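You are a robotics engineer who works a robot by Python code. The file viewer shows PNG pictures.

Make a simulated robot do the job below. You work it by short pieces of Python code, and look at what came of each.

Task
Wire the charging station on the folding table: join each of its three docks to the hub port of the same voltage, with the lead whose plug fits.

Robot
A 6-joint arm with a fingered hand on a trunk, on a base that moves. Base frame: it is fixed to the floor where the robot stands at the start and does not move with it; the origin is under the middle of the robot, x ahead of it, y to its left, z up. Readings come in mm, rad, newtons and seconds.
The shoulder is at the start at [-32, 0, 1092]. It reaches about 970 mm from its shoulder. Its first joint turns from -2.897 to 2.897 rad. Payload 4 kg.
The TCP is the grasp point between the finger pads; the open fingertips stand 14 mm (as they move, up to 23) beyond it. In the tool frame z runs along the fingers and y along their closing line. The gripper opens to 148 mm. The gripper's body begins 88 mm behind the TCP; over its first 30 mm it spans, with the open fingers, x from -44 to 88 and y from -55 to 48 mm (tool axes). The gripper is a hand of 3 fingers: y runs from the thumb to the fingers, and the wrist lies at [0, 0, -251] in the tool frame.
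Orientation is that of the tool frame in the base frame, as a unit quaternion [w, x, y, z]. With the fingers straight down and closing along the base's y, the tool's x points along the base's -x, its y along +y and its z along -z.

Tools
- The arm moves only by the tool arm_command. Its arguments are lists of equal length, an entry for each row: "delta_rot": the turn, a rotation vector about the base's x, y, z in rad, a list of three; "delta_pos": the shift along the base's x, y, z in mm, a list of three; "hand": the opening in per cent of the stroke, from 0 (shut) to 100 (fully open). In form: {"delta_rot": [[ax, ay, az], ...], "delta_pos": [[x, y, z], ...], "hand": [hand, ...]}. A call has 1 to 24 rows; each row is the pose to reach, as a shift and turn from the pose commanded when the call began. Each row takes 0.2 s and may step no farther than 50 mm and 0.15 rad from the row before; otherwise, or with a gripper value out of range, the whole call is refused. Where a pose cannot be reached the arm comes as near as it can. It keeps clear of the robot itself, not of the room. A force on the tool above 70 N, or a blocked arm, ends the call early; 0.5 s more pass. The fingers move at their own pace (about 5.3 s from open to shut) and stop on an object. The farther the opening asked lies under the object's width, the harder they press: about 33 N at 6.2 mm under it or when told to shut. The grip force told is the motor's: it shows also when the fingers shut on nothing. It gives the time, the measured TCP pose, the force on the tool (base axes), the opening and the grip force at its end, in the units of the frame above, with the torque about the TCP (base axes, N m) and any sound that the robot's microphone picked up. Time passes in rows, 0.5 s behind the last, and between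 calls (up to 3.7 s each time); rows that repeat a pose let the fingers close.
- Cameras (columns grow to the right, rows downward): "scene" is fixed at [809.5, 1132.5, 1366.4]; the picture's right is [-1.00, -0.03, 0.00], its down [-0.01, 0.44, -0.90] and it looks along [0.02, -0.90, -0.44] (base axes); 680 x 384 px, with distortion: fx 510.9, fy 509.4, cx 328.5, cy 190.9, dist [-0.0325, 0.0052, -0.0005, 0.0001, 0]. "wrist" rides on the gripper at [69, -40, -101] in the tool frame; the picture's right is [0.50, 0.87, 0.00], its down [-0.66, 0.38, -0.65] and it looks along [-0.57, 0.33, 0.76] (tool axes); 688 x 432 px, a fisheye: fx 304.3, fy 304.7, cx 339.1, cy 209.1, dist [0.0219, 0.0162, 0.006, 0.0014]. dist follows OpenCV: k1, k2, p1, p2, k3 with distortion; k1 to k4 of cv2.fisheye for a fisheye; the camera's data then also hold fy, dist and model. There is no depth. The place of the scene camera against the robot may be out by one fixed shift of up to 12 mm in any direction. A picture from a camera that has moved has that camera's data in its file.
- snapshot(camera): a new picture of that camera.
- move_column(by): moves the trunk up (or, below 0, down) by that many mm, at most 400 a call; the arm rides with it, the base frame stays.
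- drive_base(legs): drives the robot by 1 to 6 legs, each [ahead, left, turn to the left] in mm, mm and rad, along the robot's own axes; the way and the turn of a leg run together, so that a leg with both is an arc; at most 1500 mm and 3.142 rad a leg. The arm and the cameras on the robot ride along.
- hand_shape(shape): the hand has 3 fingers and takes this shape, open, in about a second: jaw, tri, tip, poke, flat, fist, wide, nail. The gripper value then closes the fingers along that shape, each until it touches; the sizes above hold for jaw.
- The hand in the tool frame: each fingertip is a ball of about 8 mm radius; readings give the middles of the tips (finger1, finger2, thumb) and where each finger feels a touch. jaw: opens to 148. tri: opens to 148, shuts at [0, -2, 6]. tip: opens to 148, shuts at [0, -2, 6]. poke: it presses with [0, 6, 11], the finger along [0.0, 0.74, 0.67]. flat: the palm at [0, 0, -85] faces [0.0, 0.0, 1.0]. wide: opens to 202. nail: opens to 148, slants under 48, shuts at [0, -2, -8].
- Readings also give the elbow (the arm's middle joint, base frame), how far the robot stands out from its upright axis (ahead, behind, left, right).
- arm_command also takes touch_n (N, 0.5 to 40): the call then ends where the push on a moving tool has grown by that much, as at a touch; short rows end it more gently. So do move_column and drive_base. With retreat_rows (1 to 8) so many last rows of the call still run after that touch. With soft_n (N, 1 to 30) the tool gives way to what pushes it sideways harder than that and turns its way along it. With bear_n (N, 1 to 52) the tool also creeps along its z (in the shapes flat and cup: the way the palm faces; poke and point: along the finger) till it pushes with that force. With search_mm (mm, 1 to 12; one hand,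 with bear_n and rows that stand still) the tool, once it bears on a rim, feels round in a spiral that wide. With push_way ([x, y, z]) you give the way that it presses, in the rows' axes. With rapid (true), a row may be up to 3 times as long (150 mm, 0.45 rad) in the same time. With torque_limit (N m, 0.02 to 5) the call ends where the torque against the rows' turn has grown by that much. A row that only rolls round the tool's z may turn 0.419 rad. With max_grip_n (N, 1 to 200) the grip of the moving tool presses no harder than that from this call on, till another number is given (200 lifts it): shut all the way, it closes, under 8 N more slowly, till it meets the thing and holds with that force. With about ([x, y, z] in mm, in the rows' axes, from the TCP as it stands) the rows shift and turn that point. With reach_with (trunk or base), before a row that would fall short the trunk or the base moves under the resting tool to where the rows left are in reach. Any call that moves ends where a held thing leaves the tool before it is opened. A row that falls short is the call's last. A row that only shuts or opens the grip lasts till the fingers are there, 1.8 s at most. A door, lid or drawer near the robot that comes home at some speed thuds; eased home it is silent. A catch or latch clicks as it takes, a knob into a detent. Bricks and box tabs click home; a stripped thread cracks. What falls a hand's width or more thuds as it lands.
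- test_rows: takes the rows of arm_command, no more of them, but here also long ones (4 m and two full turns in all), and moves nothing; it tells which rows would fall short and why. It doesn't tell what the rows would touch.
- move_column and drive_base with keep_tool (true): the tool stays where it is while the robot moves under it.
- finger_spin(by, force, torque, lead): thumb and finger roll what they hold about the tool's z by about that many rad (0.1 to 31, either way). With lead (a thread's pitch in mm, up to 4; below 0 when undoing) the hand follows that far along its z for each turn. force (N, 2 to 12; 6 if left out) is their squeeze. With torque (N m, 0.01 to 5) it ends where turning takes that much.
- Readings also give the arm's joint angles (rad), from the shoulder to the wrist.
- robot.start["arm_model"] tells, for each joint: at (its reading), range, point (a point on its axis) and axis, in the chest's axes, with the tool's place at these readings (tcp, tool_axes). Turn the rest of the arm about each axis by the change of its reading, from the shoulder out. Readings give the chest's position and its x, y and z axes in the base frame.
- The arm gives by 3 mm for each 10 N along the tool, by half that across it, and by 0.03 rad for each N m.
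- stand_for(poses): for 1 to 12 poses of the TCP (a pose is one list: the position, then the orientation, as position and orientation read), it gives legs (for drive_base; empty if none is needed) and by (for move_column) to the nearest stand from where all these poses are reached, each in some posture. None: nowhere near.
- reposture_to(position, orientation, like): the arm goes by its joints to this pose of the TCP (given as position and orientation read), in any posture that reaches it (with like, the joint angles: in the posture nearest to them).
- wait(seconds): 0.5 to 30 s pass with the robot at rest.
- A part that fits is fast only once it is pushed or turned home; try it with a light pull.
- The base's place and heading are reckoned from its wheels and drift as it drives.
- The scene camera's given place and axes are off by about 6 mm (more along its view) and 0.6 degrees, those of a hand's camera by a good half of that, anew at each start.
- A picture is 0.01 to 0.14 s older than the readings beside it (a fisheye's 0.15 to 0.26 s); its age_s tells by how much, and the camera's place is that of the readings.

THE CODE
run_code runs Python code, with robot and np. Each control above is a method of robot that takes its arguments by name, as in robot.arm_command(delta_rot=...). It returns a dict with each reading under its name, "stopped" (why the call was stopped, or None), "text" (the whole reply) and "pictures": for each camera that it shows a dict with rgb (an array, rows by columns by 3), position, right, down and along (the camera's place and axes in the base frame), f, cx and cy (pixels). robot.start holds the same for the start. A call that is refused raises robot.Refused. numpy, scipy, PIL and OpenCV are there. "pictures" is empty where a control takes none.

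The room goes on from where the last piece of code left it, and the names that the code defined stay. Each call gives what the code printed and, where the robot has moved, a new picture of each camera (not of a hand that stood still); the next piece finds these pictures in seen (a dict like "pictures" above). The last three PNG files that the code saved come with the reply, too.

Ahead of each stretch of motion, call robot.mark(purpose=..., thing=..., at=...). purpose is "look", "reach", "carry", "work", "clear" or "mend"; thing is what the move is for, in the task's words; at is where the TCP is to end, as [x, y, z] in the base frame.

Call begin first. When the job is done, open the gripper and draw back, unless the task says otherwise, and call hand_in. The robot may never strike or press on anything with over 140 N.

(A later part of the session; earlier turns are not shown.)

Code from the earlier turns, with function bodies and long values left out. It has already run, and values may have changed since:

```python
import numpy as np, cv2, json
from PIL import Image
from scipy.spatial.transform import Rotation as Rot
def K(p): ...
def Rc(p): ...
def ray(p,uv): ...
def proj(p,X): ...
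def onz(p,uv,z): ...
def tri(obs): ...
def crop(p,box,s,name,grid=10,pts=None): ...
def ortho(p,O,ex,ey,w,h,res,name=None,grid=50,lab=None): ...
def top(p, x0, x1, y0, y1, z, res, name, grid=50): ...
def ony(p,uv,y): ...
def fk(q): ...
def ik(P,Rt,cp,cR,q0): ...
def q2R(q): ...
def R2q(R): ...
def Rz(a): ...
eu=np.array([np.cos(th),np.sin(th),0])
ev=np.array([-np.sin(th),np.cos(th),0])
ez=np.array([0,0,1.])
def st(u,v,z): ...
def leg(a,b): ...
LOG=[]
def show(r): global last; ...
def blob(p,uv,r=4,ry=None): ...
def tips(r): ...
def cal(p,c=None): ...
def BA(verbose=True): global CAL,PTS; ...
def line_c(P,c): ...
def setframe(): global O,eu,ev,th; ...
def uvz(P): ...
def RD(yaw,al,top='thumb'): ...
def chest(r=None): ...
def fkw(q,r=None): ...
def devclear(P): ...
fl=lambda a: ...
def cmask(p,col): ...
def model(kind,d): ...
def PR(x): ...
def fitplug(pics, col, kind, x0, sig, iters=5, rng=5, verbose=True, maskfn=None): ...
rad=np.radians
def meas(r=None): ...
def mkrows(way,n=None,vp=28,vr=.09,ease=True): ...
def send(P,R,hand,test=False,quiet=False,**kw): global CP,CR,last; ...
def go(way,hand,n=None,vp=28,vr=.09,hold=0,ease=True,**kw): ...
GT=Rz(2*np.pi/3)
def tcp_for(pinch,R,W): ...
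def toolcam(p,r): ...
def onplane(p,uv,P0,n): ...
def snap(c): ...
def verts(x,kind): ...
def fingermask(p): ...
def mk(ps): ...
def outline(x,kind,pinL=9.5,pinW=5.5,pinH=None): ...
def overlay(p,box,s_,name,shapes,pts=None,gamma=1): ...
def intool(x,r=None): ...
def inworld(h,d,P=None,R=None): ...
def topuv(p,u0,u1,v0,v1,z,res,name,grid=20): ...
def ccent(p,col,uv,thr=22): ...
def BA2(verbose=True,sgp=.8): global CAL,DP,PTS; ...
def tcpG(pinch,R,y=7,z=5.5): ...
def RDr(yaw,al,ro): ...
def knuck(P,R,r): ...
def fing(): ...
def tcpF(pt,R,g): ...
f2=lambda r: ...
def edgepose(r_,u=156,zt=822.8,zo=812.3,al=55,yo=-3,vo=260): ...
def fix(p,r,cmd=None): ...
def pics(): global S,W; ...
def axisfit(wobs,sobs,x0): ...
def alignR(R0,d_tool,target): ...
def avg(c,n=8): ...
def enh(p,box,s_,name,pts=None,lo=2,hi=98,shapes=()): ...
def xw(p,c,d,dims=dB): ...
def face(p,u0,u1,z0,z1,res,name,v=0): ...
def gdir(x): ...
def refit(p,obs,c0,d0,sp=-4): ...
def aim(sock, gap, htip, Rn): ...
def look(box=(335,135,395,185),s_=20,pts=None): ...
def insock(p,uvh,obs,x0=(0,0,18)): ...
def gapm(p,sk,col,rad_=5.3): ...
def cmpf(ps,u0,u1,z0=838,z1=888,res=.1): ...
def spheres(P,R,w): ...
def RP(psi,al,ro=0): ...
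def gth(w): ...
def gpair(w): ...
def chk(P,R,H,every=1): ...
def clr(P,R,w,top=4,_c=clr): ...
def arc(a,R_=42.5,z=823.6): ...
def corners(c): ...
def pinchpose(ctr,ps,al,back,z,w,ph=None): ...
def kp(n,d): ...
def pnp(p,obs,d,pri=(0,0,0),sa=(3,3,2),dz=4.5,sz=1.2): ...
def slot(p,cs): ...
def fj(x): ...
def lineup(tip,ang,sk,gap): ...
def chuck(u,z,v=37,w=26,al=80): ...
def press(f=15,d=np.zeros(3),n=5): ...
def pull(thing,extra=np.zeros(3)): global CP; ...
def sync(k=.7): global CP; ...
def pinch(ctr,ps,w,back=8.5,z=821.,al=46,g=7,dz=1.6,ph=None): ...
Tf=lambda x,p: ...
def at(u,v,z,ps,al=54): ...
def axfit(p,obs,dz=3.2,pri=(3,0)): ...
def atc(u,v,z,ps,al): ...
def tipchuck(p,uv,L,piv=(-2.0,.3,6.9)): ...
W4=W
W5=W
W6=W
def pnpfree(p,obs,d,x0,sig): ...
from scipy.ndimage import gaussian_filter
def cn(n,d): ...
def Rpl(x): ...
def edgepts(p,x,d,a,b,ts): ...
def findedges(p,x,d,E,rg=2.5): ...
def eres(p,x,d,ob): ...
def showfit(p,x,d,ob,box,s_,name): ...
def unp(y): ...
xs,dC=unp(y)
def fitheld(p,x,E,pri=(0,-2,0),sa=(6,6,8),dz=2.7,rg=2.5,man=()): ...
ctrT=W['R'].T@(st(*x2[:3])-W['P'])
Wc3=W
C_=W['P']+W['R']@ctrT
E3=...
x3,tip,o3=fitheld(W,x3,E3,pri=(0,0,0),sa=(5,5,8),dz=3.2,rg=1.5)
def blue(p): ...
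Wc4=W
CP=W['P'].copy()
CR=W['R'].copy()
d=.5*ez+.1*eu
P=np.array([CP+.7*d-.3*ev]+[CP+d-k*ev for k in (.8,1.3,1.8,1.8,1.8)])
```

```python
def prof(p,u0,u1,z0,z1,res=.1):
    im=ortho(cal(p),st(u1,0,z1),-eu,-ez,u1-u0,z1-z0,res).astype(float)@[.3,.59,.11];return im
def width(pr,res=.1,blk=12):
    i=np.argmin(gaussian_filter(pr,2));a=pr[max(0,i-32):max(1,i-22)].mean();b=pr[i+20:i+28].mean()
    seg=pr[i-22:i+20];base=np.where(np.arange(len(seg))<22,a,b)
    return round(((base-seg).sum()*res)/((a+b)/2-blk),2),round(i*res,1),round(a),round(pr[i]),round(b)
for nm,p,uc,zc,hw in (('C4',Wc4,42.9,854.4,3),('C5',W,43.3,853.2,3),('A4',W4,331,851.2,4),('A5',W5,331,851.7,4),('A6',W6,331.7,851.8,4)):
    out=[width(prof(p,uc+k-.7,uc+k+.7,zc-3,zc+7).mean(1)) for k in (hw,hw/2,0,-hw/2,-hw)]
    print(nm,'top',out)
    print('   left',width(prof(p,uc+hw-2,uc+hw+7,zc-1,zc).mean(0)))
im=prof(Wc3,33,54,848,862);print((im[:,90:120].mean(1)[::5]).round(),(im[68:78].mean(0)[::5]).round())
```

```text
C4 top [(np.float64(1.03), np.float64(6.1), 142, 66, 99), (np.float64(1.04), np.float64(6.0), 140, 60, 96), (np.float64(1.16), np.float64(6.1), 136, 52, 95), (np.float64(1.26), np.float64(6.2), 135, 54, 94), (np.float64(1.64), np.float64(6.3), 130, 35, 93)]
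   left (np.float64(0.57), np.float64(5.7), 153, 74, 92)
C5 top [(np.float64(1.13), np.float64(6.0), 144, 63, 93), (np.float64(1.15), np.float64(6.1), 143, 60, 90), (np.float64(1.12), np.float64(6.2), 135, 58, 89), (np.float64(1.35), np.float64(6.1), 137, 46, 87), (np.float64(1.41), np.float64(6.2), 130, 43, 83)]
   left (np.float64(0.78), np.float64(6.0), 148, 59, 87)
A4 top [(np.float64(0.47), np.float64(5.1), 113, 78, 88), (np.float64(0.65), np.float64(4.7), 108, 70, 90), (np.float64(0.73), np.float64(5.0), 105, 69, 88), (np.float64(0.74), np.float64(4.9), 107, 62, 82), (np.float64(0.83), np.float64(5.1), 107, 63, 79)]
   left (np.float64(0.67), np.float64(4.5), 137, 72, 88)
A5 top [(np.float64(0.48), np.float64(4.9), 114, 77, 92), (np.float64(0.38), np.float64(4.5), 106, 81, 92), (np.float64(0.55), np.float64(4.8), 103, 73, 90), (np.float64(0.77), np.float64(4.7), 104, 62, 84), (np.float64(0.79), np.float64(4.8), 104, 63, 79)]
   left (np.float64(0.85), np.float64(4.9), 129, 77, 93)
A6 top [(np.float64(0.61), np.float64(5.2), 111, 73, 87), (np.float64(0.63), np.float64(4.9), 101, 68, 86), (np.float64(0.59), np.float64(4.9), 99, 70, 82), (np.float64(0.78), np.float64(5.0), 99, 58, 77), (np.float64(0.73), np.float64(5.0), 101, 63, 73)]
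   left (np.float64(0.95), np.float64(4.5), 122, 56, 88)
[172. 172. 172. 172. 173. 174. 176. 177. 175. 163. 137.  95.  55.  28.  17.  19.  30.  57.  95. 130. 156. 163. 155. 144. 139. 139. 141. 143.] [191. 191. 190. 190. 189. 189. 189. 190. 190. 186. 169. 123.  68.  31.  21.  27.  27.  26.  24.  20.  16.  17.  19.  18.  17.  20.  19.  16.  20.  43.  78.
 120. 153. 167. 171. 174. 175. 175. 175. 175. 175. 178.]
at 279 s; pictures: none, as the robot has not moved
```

```python
Wc5=W
d=.65*ez
P=np.array([CP+1.2*ev,CP+1.3*ev+d,CP+1.0*ev+d]+[CP+d-k*ev for k in (-.3,.4,1.0,1.0,1.0)]);r=send(P,np.array([CR]*len(P)),0);fing()
pics();W['rgb']=avg('wrist',6)['rgb'];cmpf((Wc5,W),31,55,838,863,.05);print(uvz(W['P']),uvz(Wc5['P']));enh(W,(325,115,395,175),14,'b.png',lo=0.5,hi=99.5)
```

```text
time: 280.6
position: [835.6, 354.6, 868.1]
wrist_force: [-0.4, 3.7, 0.7]
mean force: [-0.31, 2.71, 0.42]
torque: [0.07, -0.05, -0.02]
grip_width: 9.4
gripper_force: 7.2
fingertips: [[1.8, 1.7, 3.8], [-12.0, 7.7, 7.0], [-0.2, -13.1, 5.1]]
touch: [[-1.1, -2.2, 8.3], [-8.7, 2.5, 5.3], [-3.2, -7.3, 5.4]]
joint angles: [0.311, 0.562, 0.0, 2.035, -0.667, -0.461, 1.484]
joints allow a turn about the tool's z of: [1.396, -4.538]
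robot x, y, heading: [896.8, 924.3, -1.46]
err [ 1.04  1.98 -0.61] [ 0.05 -0.   -0.03] F(uvz) [0.02 3.72 0.7 ]
tips uvz [[43.5, 21.3, 867.1], [31.5, 25.1, 858.2], [55.4, 27.0, 860.0]] pair 24.0 G [[0.6, -2.4, 3.8], [12.7, 6.5, 7.0], [-11.2, 6.7, 5.1]]
touch [[45.6, 21.2, 860.8], [37.6, 26.2, 859.7], [48.9, 26.4, 859.9]]
[ 43.25  25.1  867.85] [ 43.41  26.5  868.36]
at 281 s; pictures: scene, wrist, a.png, b.png
```

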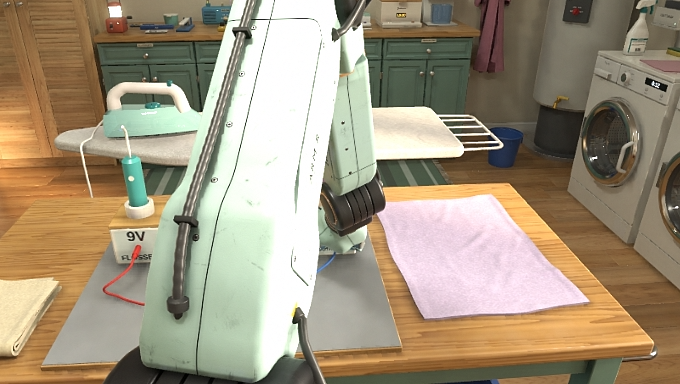

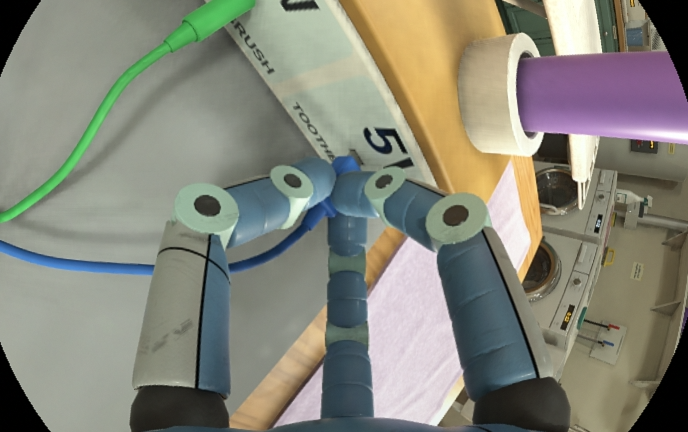

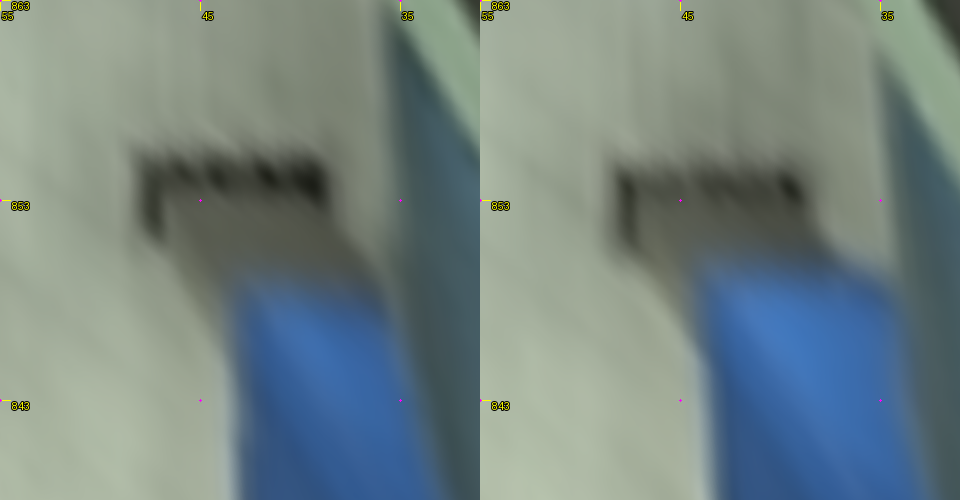

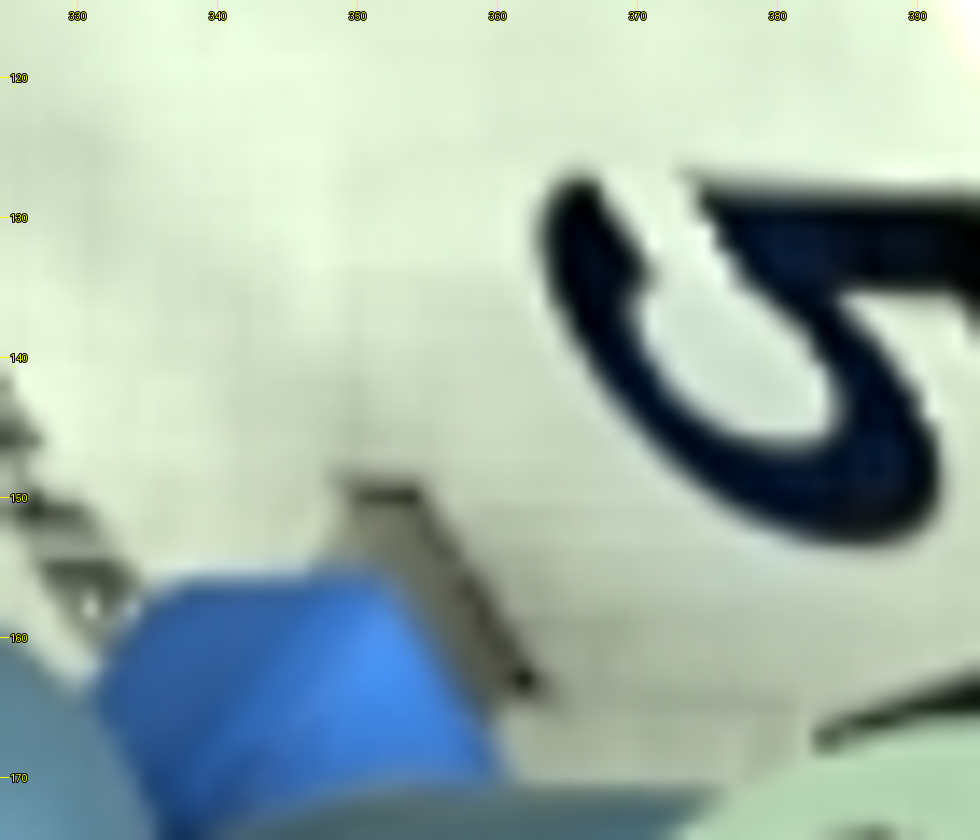

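```python
Wc6=W
def side(ps,box,s_,name):
    ims=[]
    for p in ps: enh(p,box,s_,name,lo=.5,hi=85);ims.append(np.array(Image.open(name)))
    Image.fromarray(np.hstack(ims)).save(name)
side((Wc3,W),(298,140,372,232),7,'a.png');topuv(W,28,62,-2,50,859.3,.06,'b.png',10)
```

```text
at 281 s; pictures: a.png, b.png
```

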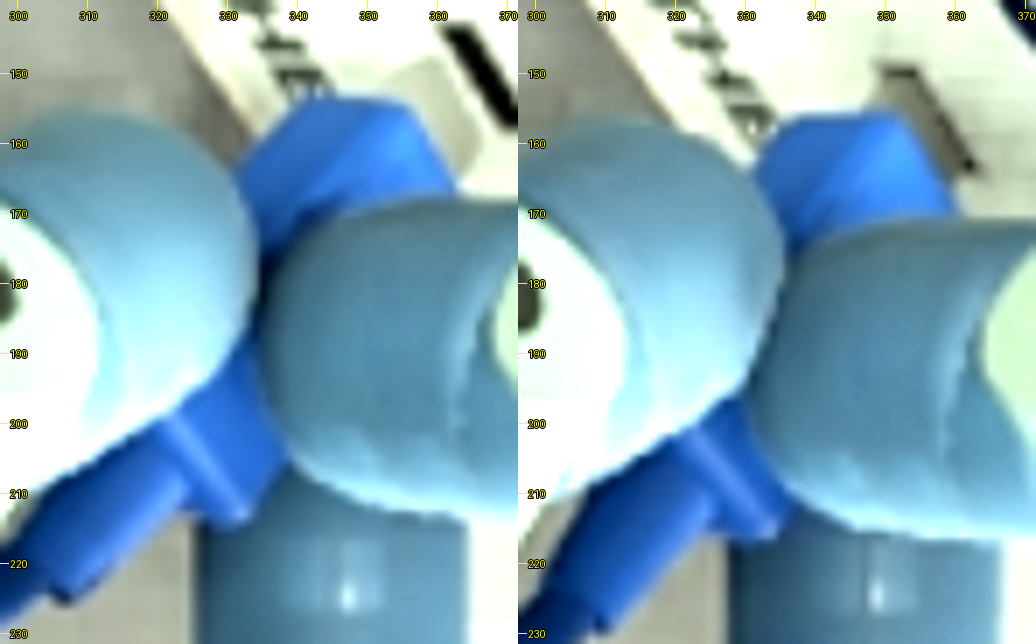

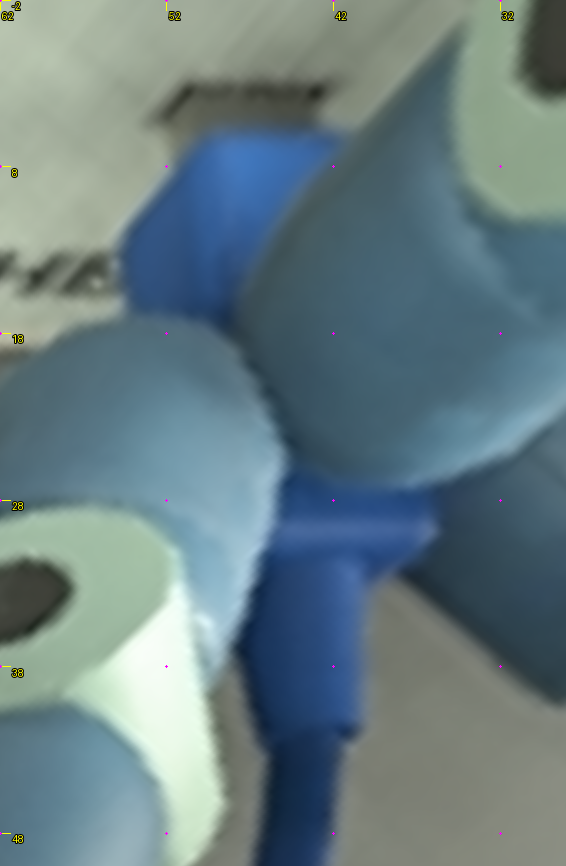

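```python
def about(ptip,rv,k=1):
    # turn the hand about a point (given in the frame of the last wrist picture), keeping the preload
    dR=Rot.from_rotvec(np.array(rv)*k).as_matrix();return CP+(dR-np.eye(3))@(W['P']-ptip),dR@CR
pt=st(43.4,0,853)
rv=-eu*rad(6)
print(uvz(about(pt,rv)[0])-uvz(CP))
rows=[about(pt,rv,k) for k in (.15,.4,.7,.92,1,1,1)]
P=np.array([a for a,b in rows])-np.outer([0,.1,.3,.5,.7,.7,.7],ev);R=np.array([b for a,b in rows])
assert P[-1][2]<CP[2]
r=send(P,R,0);fing()
pics();W['rgb']=avg('wrist',6)['rgb'];cmpf((Wc6,W),31,55,838,863,.05);print(uvz(W['P']),uvz(Wc6['P']));side((Wc6,W),(298,140,372,232),7,'b.png')
```

```text
[-0.    1.41 -2.71]
time: 282.1
position: [834.5, 354.3, 865.7]
wrist_force: [0.0, 4.1, 0.4]
mean force: [-0.5, 3.98, 0.75]
torque: [0.0, 0.03, 0.01]
grip_width: 9.6
gripper_force: 6.9
fingertips: [[1.1, 1.4, 2.2], [-12.0, 7.7, 7.0], [0.2, -14.0, 5.5]]
touch: [[-0.8, -2.7, 9.4], [-8.8, 2.7, 6.0], [-2.4, -9.3, 5.8]]
joint angles: [0.325, 0.599, 0.0, 2.082, -0.555, -0.632, 1.353]
joints allow a turn about the tool's z of: [1.571, -4.363]
robot x, y, heading: [896.8, 924.3, -1.46]
err [ 0.03  0.97 -0.3 ] [ 0.21 -0.37  0.28] F(uvz) [0.46 4.07 0.4 ]
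tips uvz [[42.2, 22.7, 865.6], [30.5, 23.8, 855.8], [55.3, 25.8, 857.3]] pair 24.9 G [[0.7, -1.7, 2.2], [12.7, 6.5, 7.0], [-12.2, 6.8, 5.5]]
touch [[45.1, 19.5, 858.3], [36.4, 24.6, 856.8], [49.9, 25.4, 857.0]]
[ 43.17  25.88 865.78] [ 43.25  25.1  867.85]
at 282 s; pictures: scene, wrist, a.png, b.png
```

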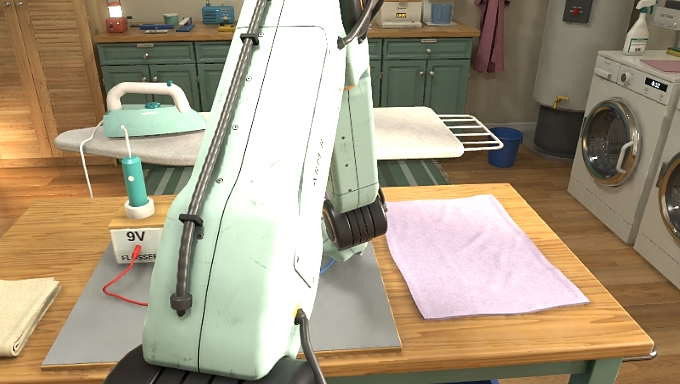

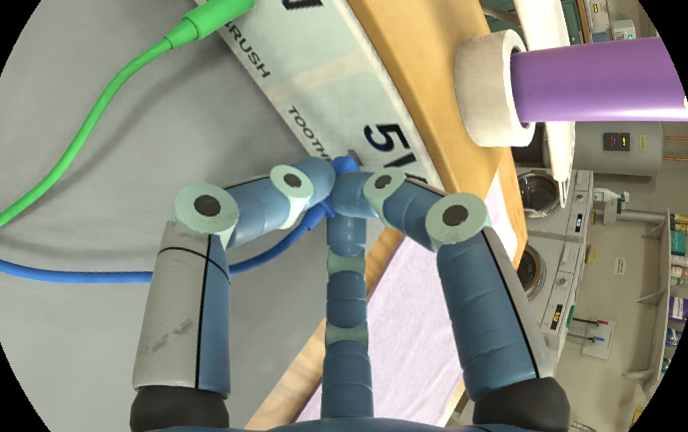

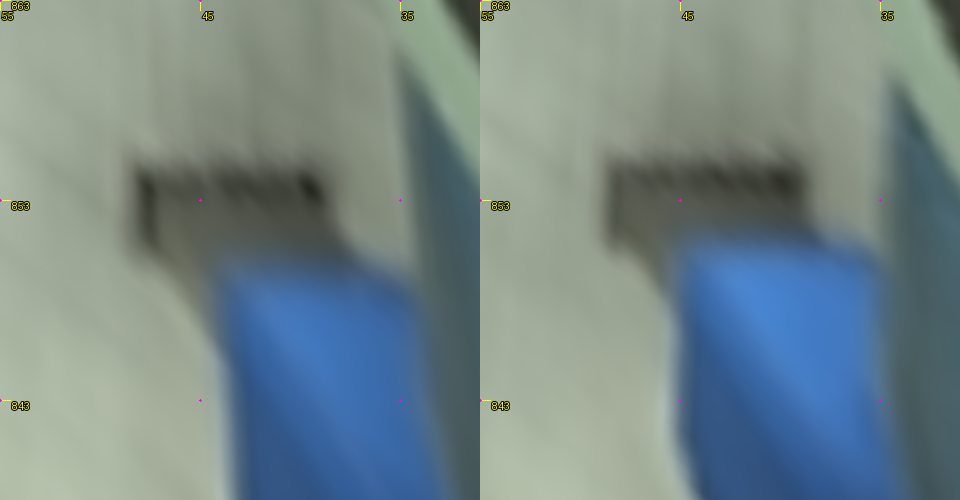

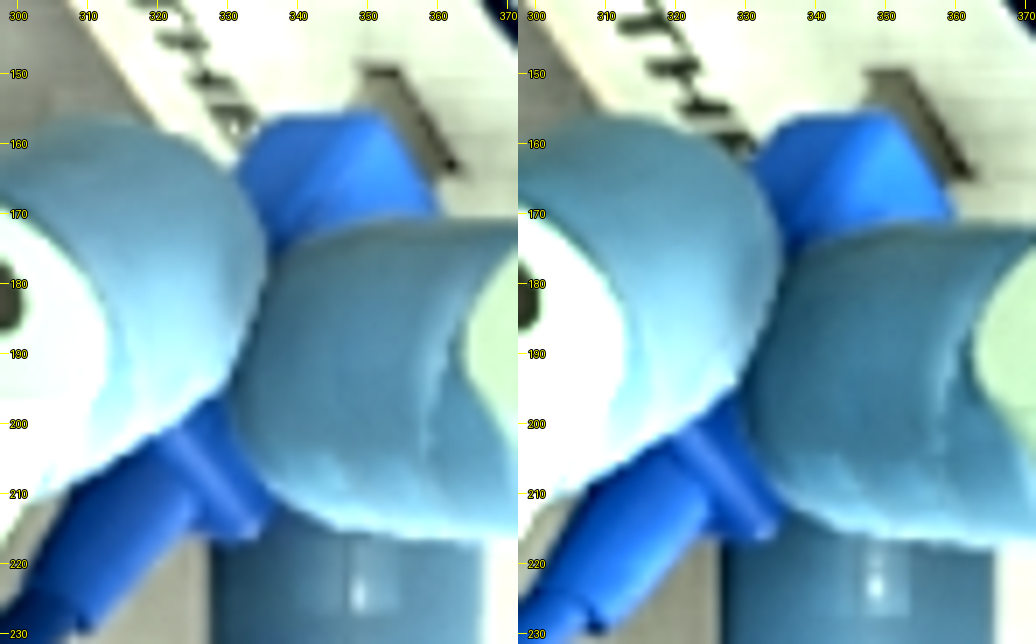

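```python
Wc7=W
def bear(f,adv,n=3,dz=-.2,du=0):
    P=np.array([CP+k*(dz*ez+du*eu-adv*ev) for k in [.5]+[1]*n]);r=send(P,np.array([CR]*len(P)),0,bear_n=f,push_way=fl(-ev));fing();return r
def look(W0):
    pics();W['rgb']=avg('wrist',6)['rgb'];cmpf((W0,W),31,55,838,863,.05);print(uvz(W['P']),uvz(W0['P']));side((W0,W),(298,140,372,232),7,'b.png')
r=bear(6.5,1.2);look(Wc7)
```

```text
time: 283.1
position: [835.9, 354.4, 866.1]
wrist_force: [-1.2, 6.0, 1.9]
mean force: [-1.26, 6.19, 1.12]
torque: [0.0, -0.02, -0.01]
grip_width: 9.7
gripper_force: 6.7
fingertips: [[1.1, 1.4, 2.2], [-12.1, 6.5, 6.6], [0.2, -14.0, 5.5]]
touch: [[-0.4, -1.9, 9.5], [-9.0, 3.1, 5.7], [-2.7, -9.2, 3.9]]
joint angles: [0.323, 0.599, 0.0, 2.079, -0.553, -0.63, 1.353]
joints allow a turn about the tool's z of: [1.571, -4.363]
robot x, y, heading: [896.8, 924.3, -1.46]
err [1.29 2.26 0.3 ] [ 0.16 -0.46  0.32] F(uvz) [-0.51  6.1   1.9 ]
tips uvz [[43.6, 22.7, 866.0], [32.9, 24.5, 856.0], [56.7, 25.8, 857.7]] pair 23.9 G [[0.7, -1.7, 2.2], [11.7, 7.2, 6.6], [-12.2, 6.8, 5.5]]
touch [[46.1, 18.9, 859.2], [37.3, 24.7, 857.4], [51.0, 26.9, 858.5]]
[ 43.33  24.88 865.68] [ 43.17  25.88 865.78]
at 283 s; pictures: scene, wrist, a.png, b.png
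```

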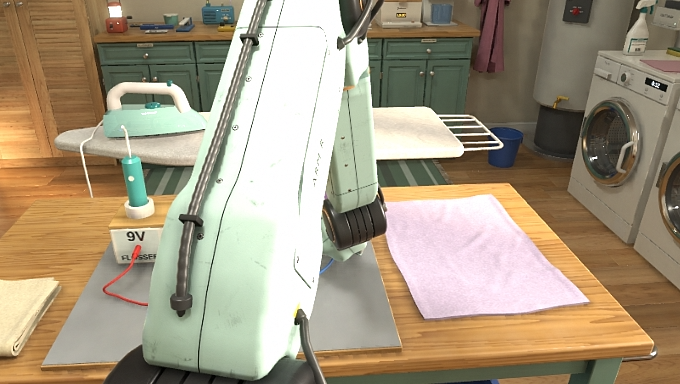

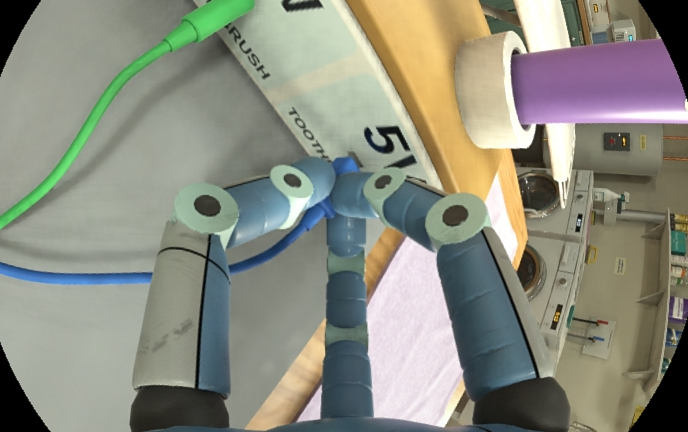

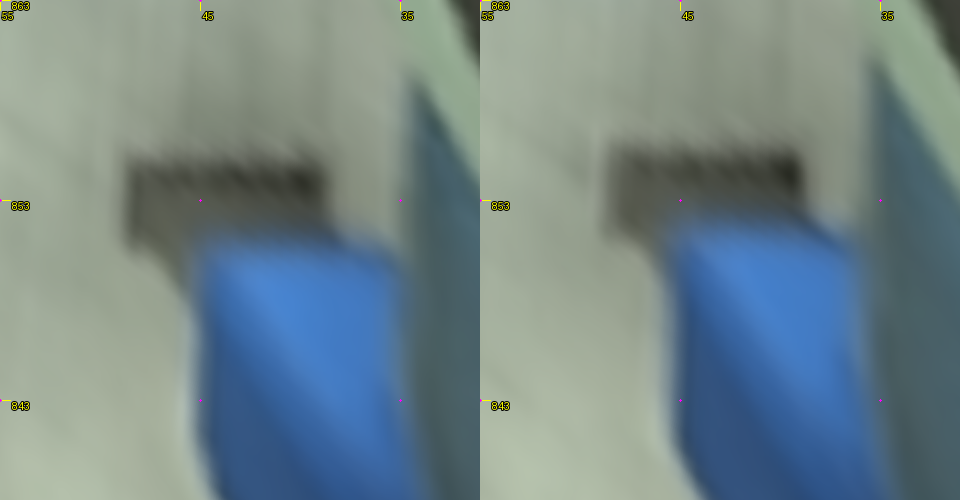

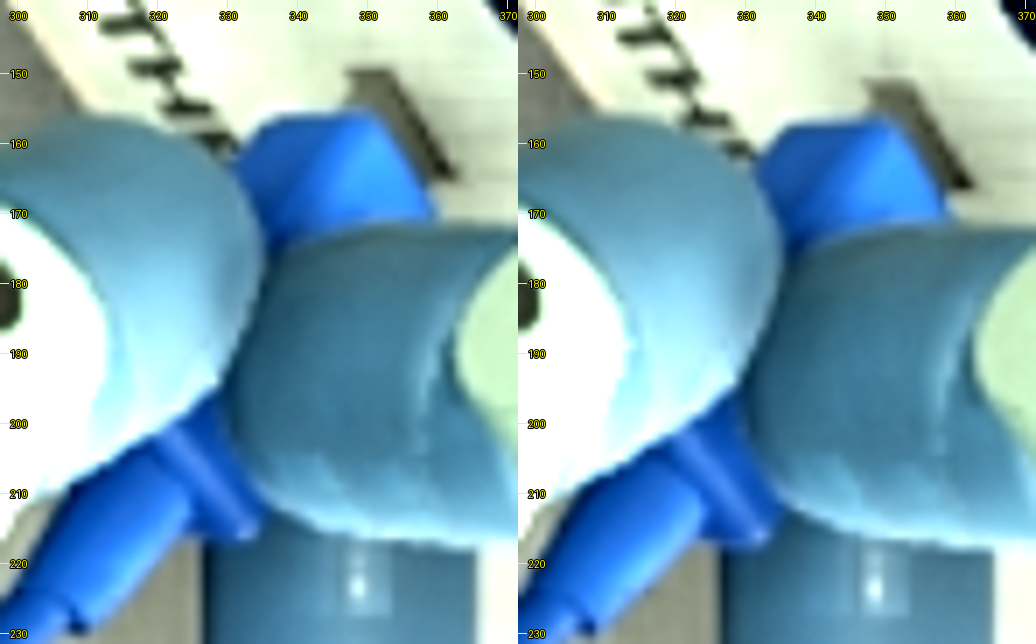

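```python
for l in LOG:
    p=uvz(np.array(l['position']))
    if p[1]<50 and p[2]<885:
        F=np.array([eu,ev,ez])@np.array(l.get('mean force') or l['wrist_force']);R_=q2R(l['orientation']);T=np.array(l['fingertips'])@GT
        print(l['time'],p.round(0),'al',round(np.degrees(np.arccos(-R_[2,2]))),'F',F.round(1),'g',l['gripper_force'],l['grip_width'],'t',''.join('-' if t is None else 'x' for t in (l.get('touch') or [None]*3)),'pair',np.linalg.norm(T[1]-T[2]).round(1),'f1',T[0,1].round(1),l.get('heard',''),(l['stopped'] or '')[:30])
```

```text
84.9 [415.  35. 862.] al 62 F [0.2 0.4 1.1] g 0.9 11.9 t -xx pair 23.9 f1 -10.8  
86.6 [414.  41. 862.] al 70 F [-0.3  0.3 -0.2] g 4.7 8.3 t xxx pair 22.3 f1 -5.5  
87.8 [413.  32. 861.] al 74 F [0.5 0.3 0.1] g 5.5 8.2 t xxx pair 21.5 f1 -5.7  
89.7 [412.  26. 860.] al 74 F [ 0.2 -1.   3. ] g 9.4 6.9 t --- pair 17.8 f1 -2.1  stopped in row 7: the force on
91.3 [412.  37. 851.] al 78 F [ 0.1 -1.2  1.4] g 0.0 22.4 t --- pair 33.7 f1 -19.6  
93.8 [413.  36. 853.] al 78 F [-0.1  0.  -0.1] g 5.2 6.1 t xxx pair 21.2 f1 -8.8  
96.1 [413.  32. 854.] al 78 F [-0.2  5.2  1.8] g 12.1 6.8 t xxx pair 20.4 f1 -7.9  stopped in row 8: the force on
98.5 [415.  23. 857.] al 78 F [3.4 2.9 2.4] g 15.6 4.8 t --- pair 16.2 f1 -3.7  
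100.2 [413.  33. 870.] al 78 F [ 0.   0.2 -0.4] g 0.0 21.8 t --- pair 32.4 f1 -19.0  
102.9 [412.  46. 854.] al 80 F [0.6 1.2 0.4] g 5.5 0.2 t xxx pair 16.3 f1 -8.6  
104.1 [412.  43. 853.] al 80 F [0.1 8.  1.2] g 6.7 0.4 t xxx pair 16.3 f1 -8.4  
105.5 [412.  39. 855.] al 80 F [ 0.7 14.5  1.9] g 6.9 0.7 t xxx pair 17.2 f1 -6.6 snap 
106.6 [411.  40. 854.] al 80 F [0.2 2.9 0.9] g 6.9 0.5 t xxx pair 17.2 f1 -6.6  
107.7 [412.  41. 854.] al 80 F [-0.2 -3.1  0.8] g 6.8 0.1 t xxx pair 16.6 f1 -8.4  
113.1 [203.  29. 849.] al 56 F [0.  0.1 0.4] g 0.0 26.6 t --- pair 36.1 f1 -22.4  
115.9 [180.  49. 835.] al 51 F [ 0.6 -1.3  0.5] g 0.1 28.8 t --x pair 36.9 f1 -22.4  
117.9 [181.  43. 836.] al 46 F [-0.   0.6 -0.7] g 0.1 26.5 t --- pair 36.3 f1 -22.4  
119.4 [182.  43. 832.] al 46 F [0.6 0.7 0.5] g 0.1 13.8 t -xx pair 31.5 f1 -9.4  
120.3 [182.  42. 833.] al 46 F [-0.3  0.1  0.3] g 7.6 12.5 t xxx pair 28.3 f1 -0.8  
125.7 [256.  35. 869.] al 49 F [-0.7 -0.9 -0.3] g 7.1 12.1 t xxx pair 27.5 f1 -0.1  
127.9 [256.  29. 869.] al 48 F [0.5 1.5 0.6] g 7.0 12.4 t -xx pair 27.8 f1 1.1  stopped in row 8: the force on
129.4 [254.  21. 868.] al 48 F [0.6 9.3 1.7] g 8.5 13.1 t xxx pair 28.0 f1 1.4  
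130.9 [255.  14. 869.] al 48 F [-1.4  6.7  4.4] g 13.7 11.9 t -xx pair 23.2 f1 5.9  
131.9 [253.  20. 874.] al 52 F [0.3 1.1 0. ] g 0.1 1.9 t --- pair 22.4 f1 -0.8  stopped in row 4: the held thi
133.8 [252.  47. 864.] al 78 F [-0.2 -0.2  0.5] g 0.1 25.0 t --- pair 35.4 f1 -21.4  
136.5 [251.  46. 853.] al 80 F [-0.   2.5  1. ] g 6.6 0.9 t xxx pair 16.3 f1 -8.0  
138.1 [251.  42. 855.] al 80 F [-4.1 13.4 -0.4] g 6.9 1.3 t xxx pair 16.3 f1 -8.0 snap 
139.4 [251.  41. 855.] al 80 F [-1.  -5.4 -0.6] g 6.7 1.0 t xxx pair 16.3 f1 -8.0  
149.5 [295.  46. 864.] al 47 F [0.5 0.7 0.5] g 3.2 14.2 t xxx pair 29.8 f1 -3.3  
150.8 [296.  34. 866.] al 48 F [-0.6 -0.3 -0.3] g 3.1 14.1 t xxx pair 29.8 f1 -2.4  
152.7 [293.  26. 866.] al 48 F [ 0.1  2.5 -0.2] g 5.2 13.5 t -xx pair 28.4 f1 -0.5  
154.1 [296.  25. 867.] al 48 F [0.3 0.3 0.2] g 7.1 12.3 t xxx pair 28.4 f1 0.3  stopped in row 5: the force on
155.2 [297.  22. 867.] al 48 F [0.3 5.1 1.4] g 6.6 12.9 t xxx pair 27.9 f1 -0.5  
156.2 [295.  16. 866.] al 48 F [-1.6  3.3  3.1] g 9.3 12.5 t -xx pair 23.0 f1 2.5  
157.4 [295.  20. 877.] al 50 F [ 0.1 -0.6  0.4] g 0.1 3.3 t --- pair 22.8 f1 -4.0  stopped in row 4: the held thi
159.3 [295.  49. 863.] al 78 F [-0.1  0.1  1.2] g 0.1 22.8 t --- pair 33.1 f1 -18.4  
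162.0 [293.  49. 853.] al 80 F [-1.1  2.4  0.1] g 6.7 0.0 t xxx pair 16.4 f1 -4.7  
163.8 [296.  43. 852.] al 80 F [-1.5 12.1  0.1] g 7.1 0.0 t xxx pair 16.4 f1 -4.7 snap 
165.2 [295.  44. 854.] al 80 F [ 0.6 -3.8  0.9] g 6.9 0.0 t xxx pair 16.4 f1 -4.7  
189.4 [132.  37. 864.] al 53 F [-0.3 -0.9 -0.1] g 2.8 4.7 t -xx pair 21.3 f1 -4.3  
190.3 [133.  33. 865.] al 53 F [0.3 1.3 0.2] g 3.6 4.8 t -xx pair 21.3 f1 -4.3  
191.4 [133.  28. 864.] al 53 F [-0.1 -0.7  0.6] g 0.1 0.2 t --- pair 15.7 f1 -6.2  stopped in row 5: the held thi
193.9 [130.  42. 866.] al 70 F [-0.4 -0.2  0. ] g 0.1 22.2 t --- pair 32.8 f1 -19.4  
197.0 [133.  35. 843.] al 54 F [0.2 0.5 0.4] g 0.2 18.1 t --- pair 29.6 f1 -17.7  
198.9 [134.  35. 829.] al 54 F [0.9 2.6 5.6] g 5.3 13.0 t -xx pair 19.9 f1 -7.7  
200.6 [134.  40. 839.] al 54 F [-0.4 -0.3 -0.1] g 2.9 11.1 t -xx pair 20.4 f1 -10.0  
225.7 [132.  45. 856.] al 74 F [0.4 3.4 1.3] g 6.9 0.5 t xxx pair 16.5 f1 -6.9  
227.6 [133.  38. 858.] al 73 F [ 1.4 14.4  1.5] g 7.0 1.3 t xxx pair 16.5 f1 -5.5 snap 
229.0 [133.  39. 857.] al 74 F [ 0.1 -3.4 -0.5] g 7.5 0.0 t xxx pair 16.9 f1 -6.4  
244.9 [332.  42. 866.] al 47 F [-0.  -0.9 -0.1] g 3.0 13.4 t -xx pair 28.7 f1 -3.2  
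246.2 [334.  32. 865.] al 46 F [ 0.2 -0.3 -0.3] g 3.3 13.4 t -xx pair 28.7 f1 -3.2  
247.9 [332.  27. 864.] al 46 F [-0.1 -0.3  0.2] g 4.6 13.7 t -xx pair 28.0 f1 -0.8  stopped in row 6: the force on
250.4 [335.  26. 868.] al 46 F [-0.1  0.9 -0.1] g 3.1 14.2 t -xx pair 29.7 f1 -4.2  stopped in row 10: the force o
252.1 [334.  24. 868.] al 46 F [-0.   2.3  0.5] g 6.9 14.2 t xxx pair 28.9 f1 -0.3  
253.2 [335.  22. 865.] al 46 F [0.4 5.4 1.1] g 7.1 14.2 t xxx pair 28.9 f1 -0.3  
255.3 [334.  48. 862.] al 78 F [-0.4 -1.  -0.2] g 0.0 20.1 t --- pair 31.9 f1 -16.7  
258.0 [331.  47. 855.] al 80 F [-0.2  2.6  0.1] g 6.9 0.3 t xxx pair 17.4 f1 -7.1  
259.8 [333.  41. 856.] al 80 F [-3.3 12.9 -0.2] g 7.2 0.6 t xxx pair 17.4 f1 -7.1 snap 
261.1 [333.  42. 855.] al 80 F [ 0.3 -4.3 -0.2] g 7.2 0.0 t xxx pair 17.4 f1 -4.7  
273.7 [ 44.  41. 864.] al 48 F [ 0.1 -0.4  0.3] g 2.9 9.8 t -xx pair 24.2 f1 -3.7  
274.9 [ 44.  31. 869.] al 45 F [ 0.1  0.1 -0.5] g 3.3 9.8 t -xx pair 24.2 f1 -3.7  
276.9 [ 43.  26. 868.] al 45 F [ 1.4  0.6 -0.2] g 2.8 9.9 t -xx pair 23.4 f1 -3.7  stopped in row 8: the force on
278.5 [ 43.  26. 868.] al 45 F [ 0.3  1.6 -0. ] g 3.2 10.2 t -xx pair 24.9 f1 -3.7  
280.6 [ 44.  26. 868.] al 45 F [-0.   2.7  0.4] g 7.2 9.4 t xxx pair 24.0 f1 -2.4  
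282.1 [ 43.  25. 866.] al 51 F [-0.   4.   0.8] g 6.9 9.6 t xxx pair 24.9 f1 -1.7  
283.1 [ 44.  25. 866.] al 51 F [-0.6  6.3  1.1] g 6.7 9.7 t xxx pair 23.9 f1 -1.7
at 283 s; pictures: none, as the robot has not moved
```

```python
Wc8=W
def step(adv,cap,dz=0,du=0,pre=2,n=3):
    P=np.array([CP-.02*ev]*pre+[CP+k*(dz*ez+du*eu-adv*ev) for k in [.5]+[1]*n]);r=send(P,np.array([CR]*len(P)),0,max_grip_n=cap);fing();print('meanF',np.array([eu,ev,ez])@np.array(r.get('mean force') or r['wrist_force']));return r
r=step(.6,9.5,dz=-.2,du=-.2);look(Wc8)
```

```text
time: 284.4
position: [833.3, 352.8, 866.8]
wrist_force: [-0.1, 6.7, 2.5]
mean force: [-0.07, 6.75, 2.31]
torque: [0.04, 0.04, 0.0]
grip_width: 9.4
gripper_force: 9.3
fingertips: [[1.4, 0.2, 2.0], [-12.1, 6.5, 6.6], [0.2, -12.9, 5.1]]
touch: [[-0.7, -3.2, 9.5], [-7.8, 3.3, 6.4], [-3.0, -8.3, 4.5]]
joint angles: [0.325, 0.6, 0.0, 2.075, -0.557, -0.628, 1.356]
joints allow a turn about the tool's z of: [1.571, -4.363]
robot x, y, heading: [896.8, 924.4, -1.46]
err [-2.47 -0.98  0.9 ] [-0.05  0.14 -0.07] F(uvz) [0.66 6.67 2.5 ]
tips uvz [[42.0, 21.8, 866.6], [30.1, 23.3, 856.7], [53.0, 24.4, 859.1]] pair 23.0 G [[-0.5, -1.3, 2.0], [11.7, 7.2, 6.6], [-11.3, 6.3, 5.1]]
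touch [[44.3, 18.2, 859.2], [35.0, 22.2, 858.6], [47.4, 25.0, 858.9]]
meanF [0.7  6.71 2.31]
[ 42.14  24.42 865.99] [ 43.33  24.88 865.68]
at 284 s; pictures: scene, wrist, a.png, b.png
```

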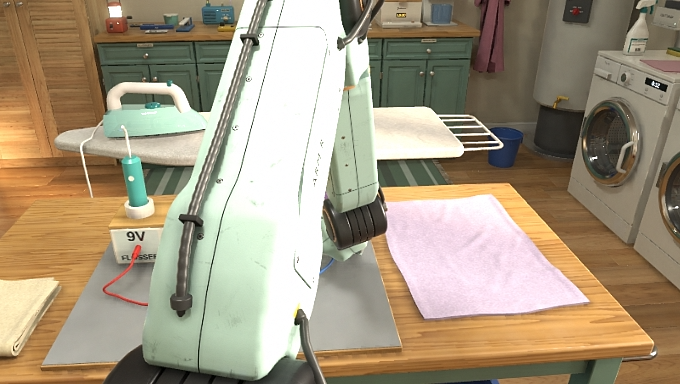

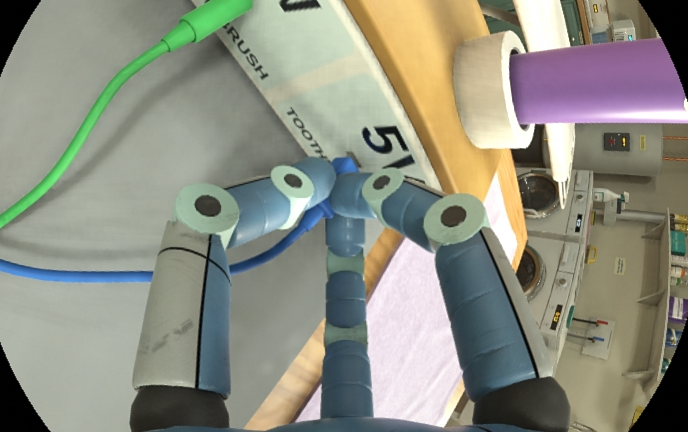

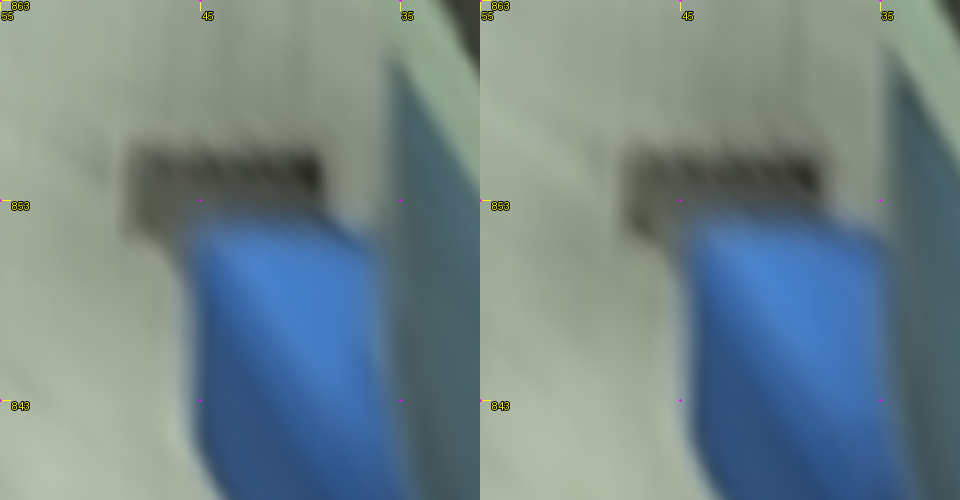

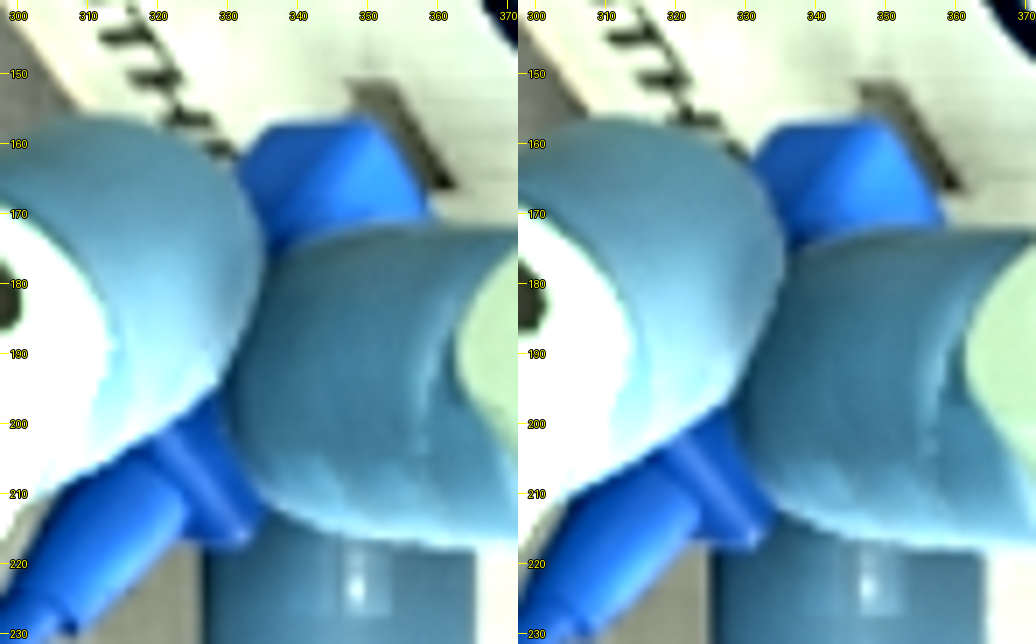

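```python
Wc9=W
r=step(1.4,11,dz=-.1,du=.1,pre=1);look(Wc9)
```

```text
time: 285.5
position: [833.5, 352.3, 866.9]
wrist_force: [-0.6, 6.1, 2.4]
mean force: [-1.03, 6.89, 2.42]
torque: [0.01, 0.01, -0.01]
grip_width: 9.5
gripper_force: 11.2
fingertips: [[1.4, 0.2, 2.0], [-12.1, 6.5, 6.6], [0.2, -12.9, 5.1]]
touch: [[-1.2, -1.5, 9.8], [-9.1, 3.2, 6.7], [-2.7, -8.7, 4.8]]
joint angles: [0.323, 0.6, 0.0, 2.073, -0.555, -0.627, 1.354]
joints allow a turn about the tool's z of: [1.571, -4.363]
robot x, y, heading: [896.8, 924.3, -1.46]
err [-2.53 -0.1   1.1 ] [-0.06  0.07 -0.21] F(uvz) [0.1  6.13 2.4 ]
tips uvz [[42.2, 21.2, 866.7], [30.2, 22.8, 856.8], [53.1, 23.8, 859.2]] pair 23.0 G [[-0.5, -1.3, 2.0], [11.7, 7.2, 6.6], [-11.3, 6.3, 5.1]]
touch [[42.7, 17.1, 859.4], [34.6, 22.2, 857.6], [48.0, 24.2, 858.9]]
meanF [-0.24  6.96  2.42]
[ 42.41  23.61 866.9 ] [ 42.14  24.42 865.99]
at 286 s; pictures: scene, wrist, a.png, b.png
```

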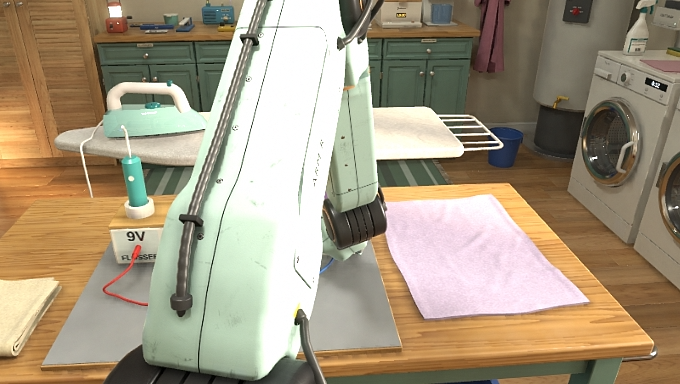

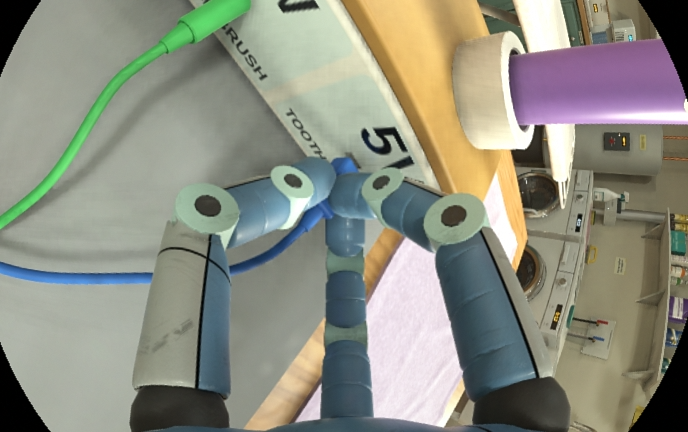

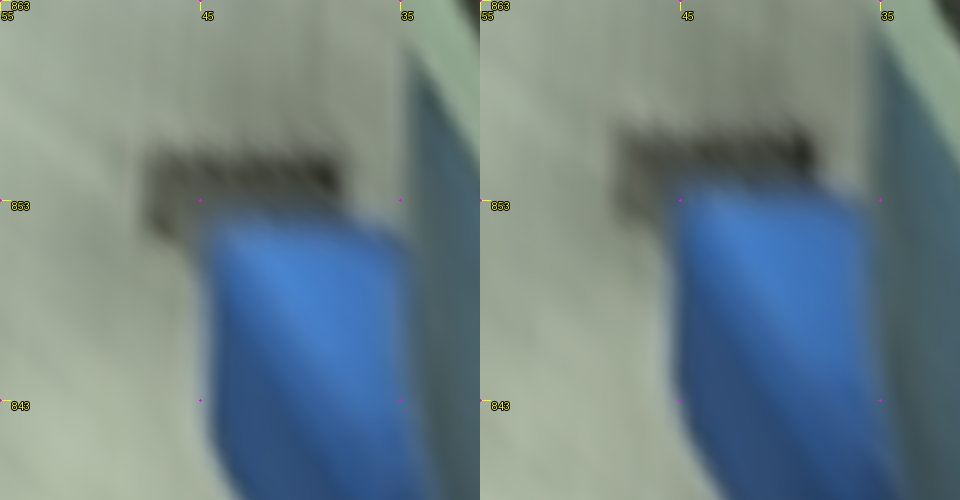

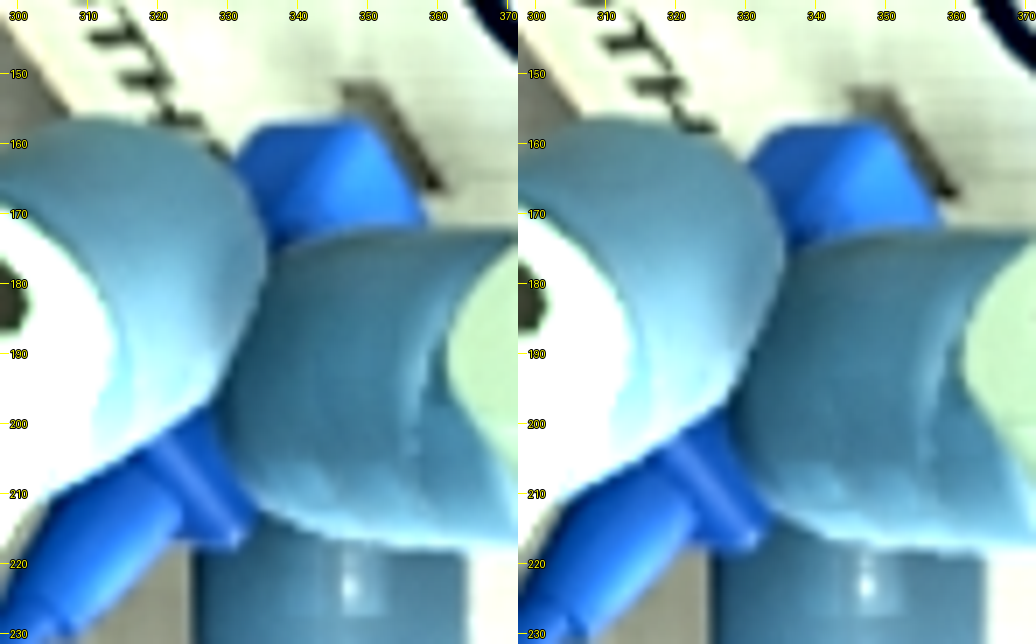

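```python
Wc10=W
r=step(2.0,11,dz=0,du=0,pre=0);look(Wc10)
```

```text
time: 286.4
position: [835.8, 352.6, 867.0]
wrist_force: [-1.9, 8.7, 3.1]
mean force: [-1.44, 8.25, 2.79]
torque: [0.03, 0.02, -0.02]
grip_width: 10.9
gripper_force: 11.1
fingertips: [[-0.2, -0.5, 0.8], [-12.1, 6.5, 6.6], [0.2, -12.9, 5.1]]
touch: [[-1.8, -3.2, 8.9], [-9.7, 3.6, 5.5], [-2.9, -9.3, 4.9]]
joint angles: [0.321, 0.6, 0.0, 2.07, -0.557, -0.621, 1.358]
joints allow a turn about the tool's z of: [1.571, -4.363]
robot x, y, heading: [896.8, 924.3, -1.46]
err [-0.45  2.19  1.2 ] [ 0.05  0.09 -0.04] F(uvz) [-0.9   8.86  3.1 ]
tips uvz [[44.3, 23.3, 866.2], [32.6, 22.8, 856.9], [55.4, 23.9, 859.3]] pair 23.0 G [[-0.3, 0.4, 0.8], [11.7, 7.2, 6.6], [-11.3, 6.3, 5.1]]
touch [[46.2, 18.8, 859.0], [36.2, 23.3, 858.2], [50.8, 24.5, 858.6]]
meanF [-0.5   8.36  2.79]
[ 43.45  23.7  866.45] [ 42.41  23.61 866.9 ]
at 286 s; pictures: scene, wrist, a.png, b.png
```

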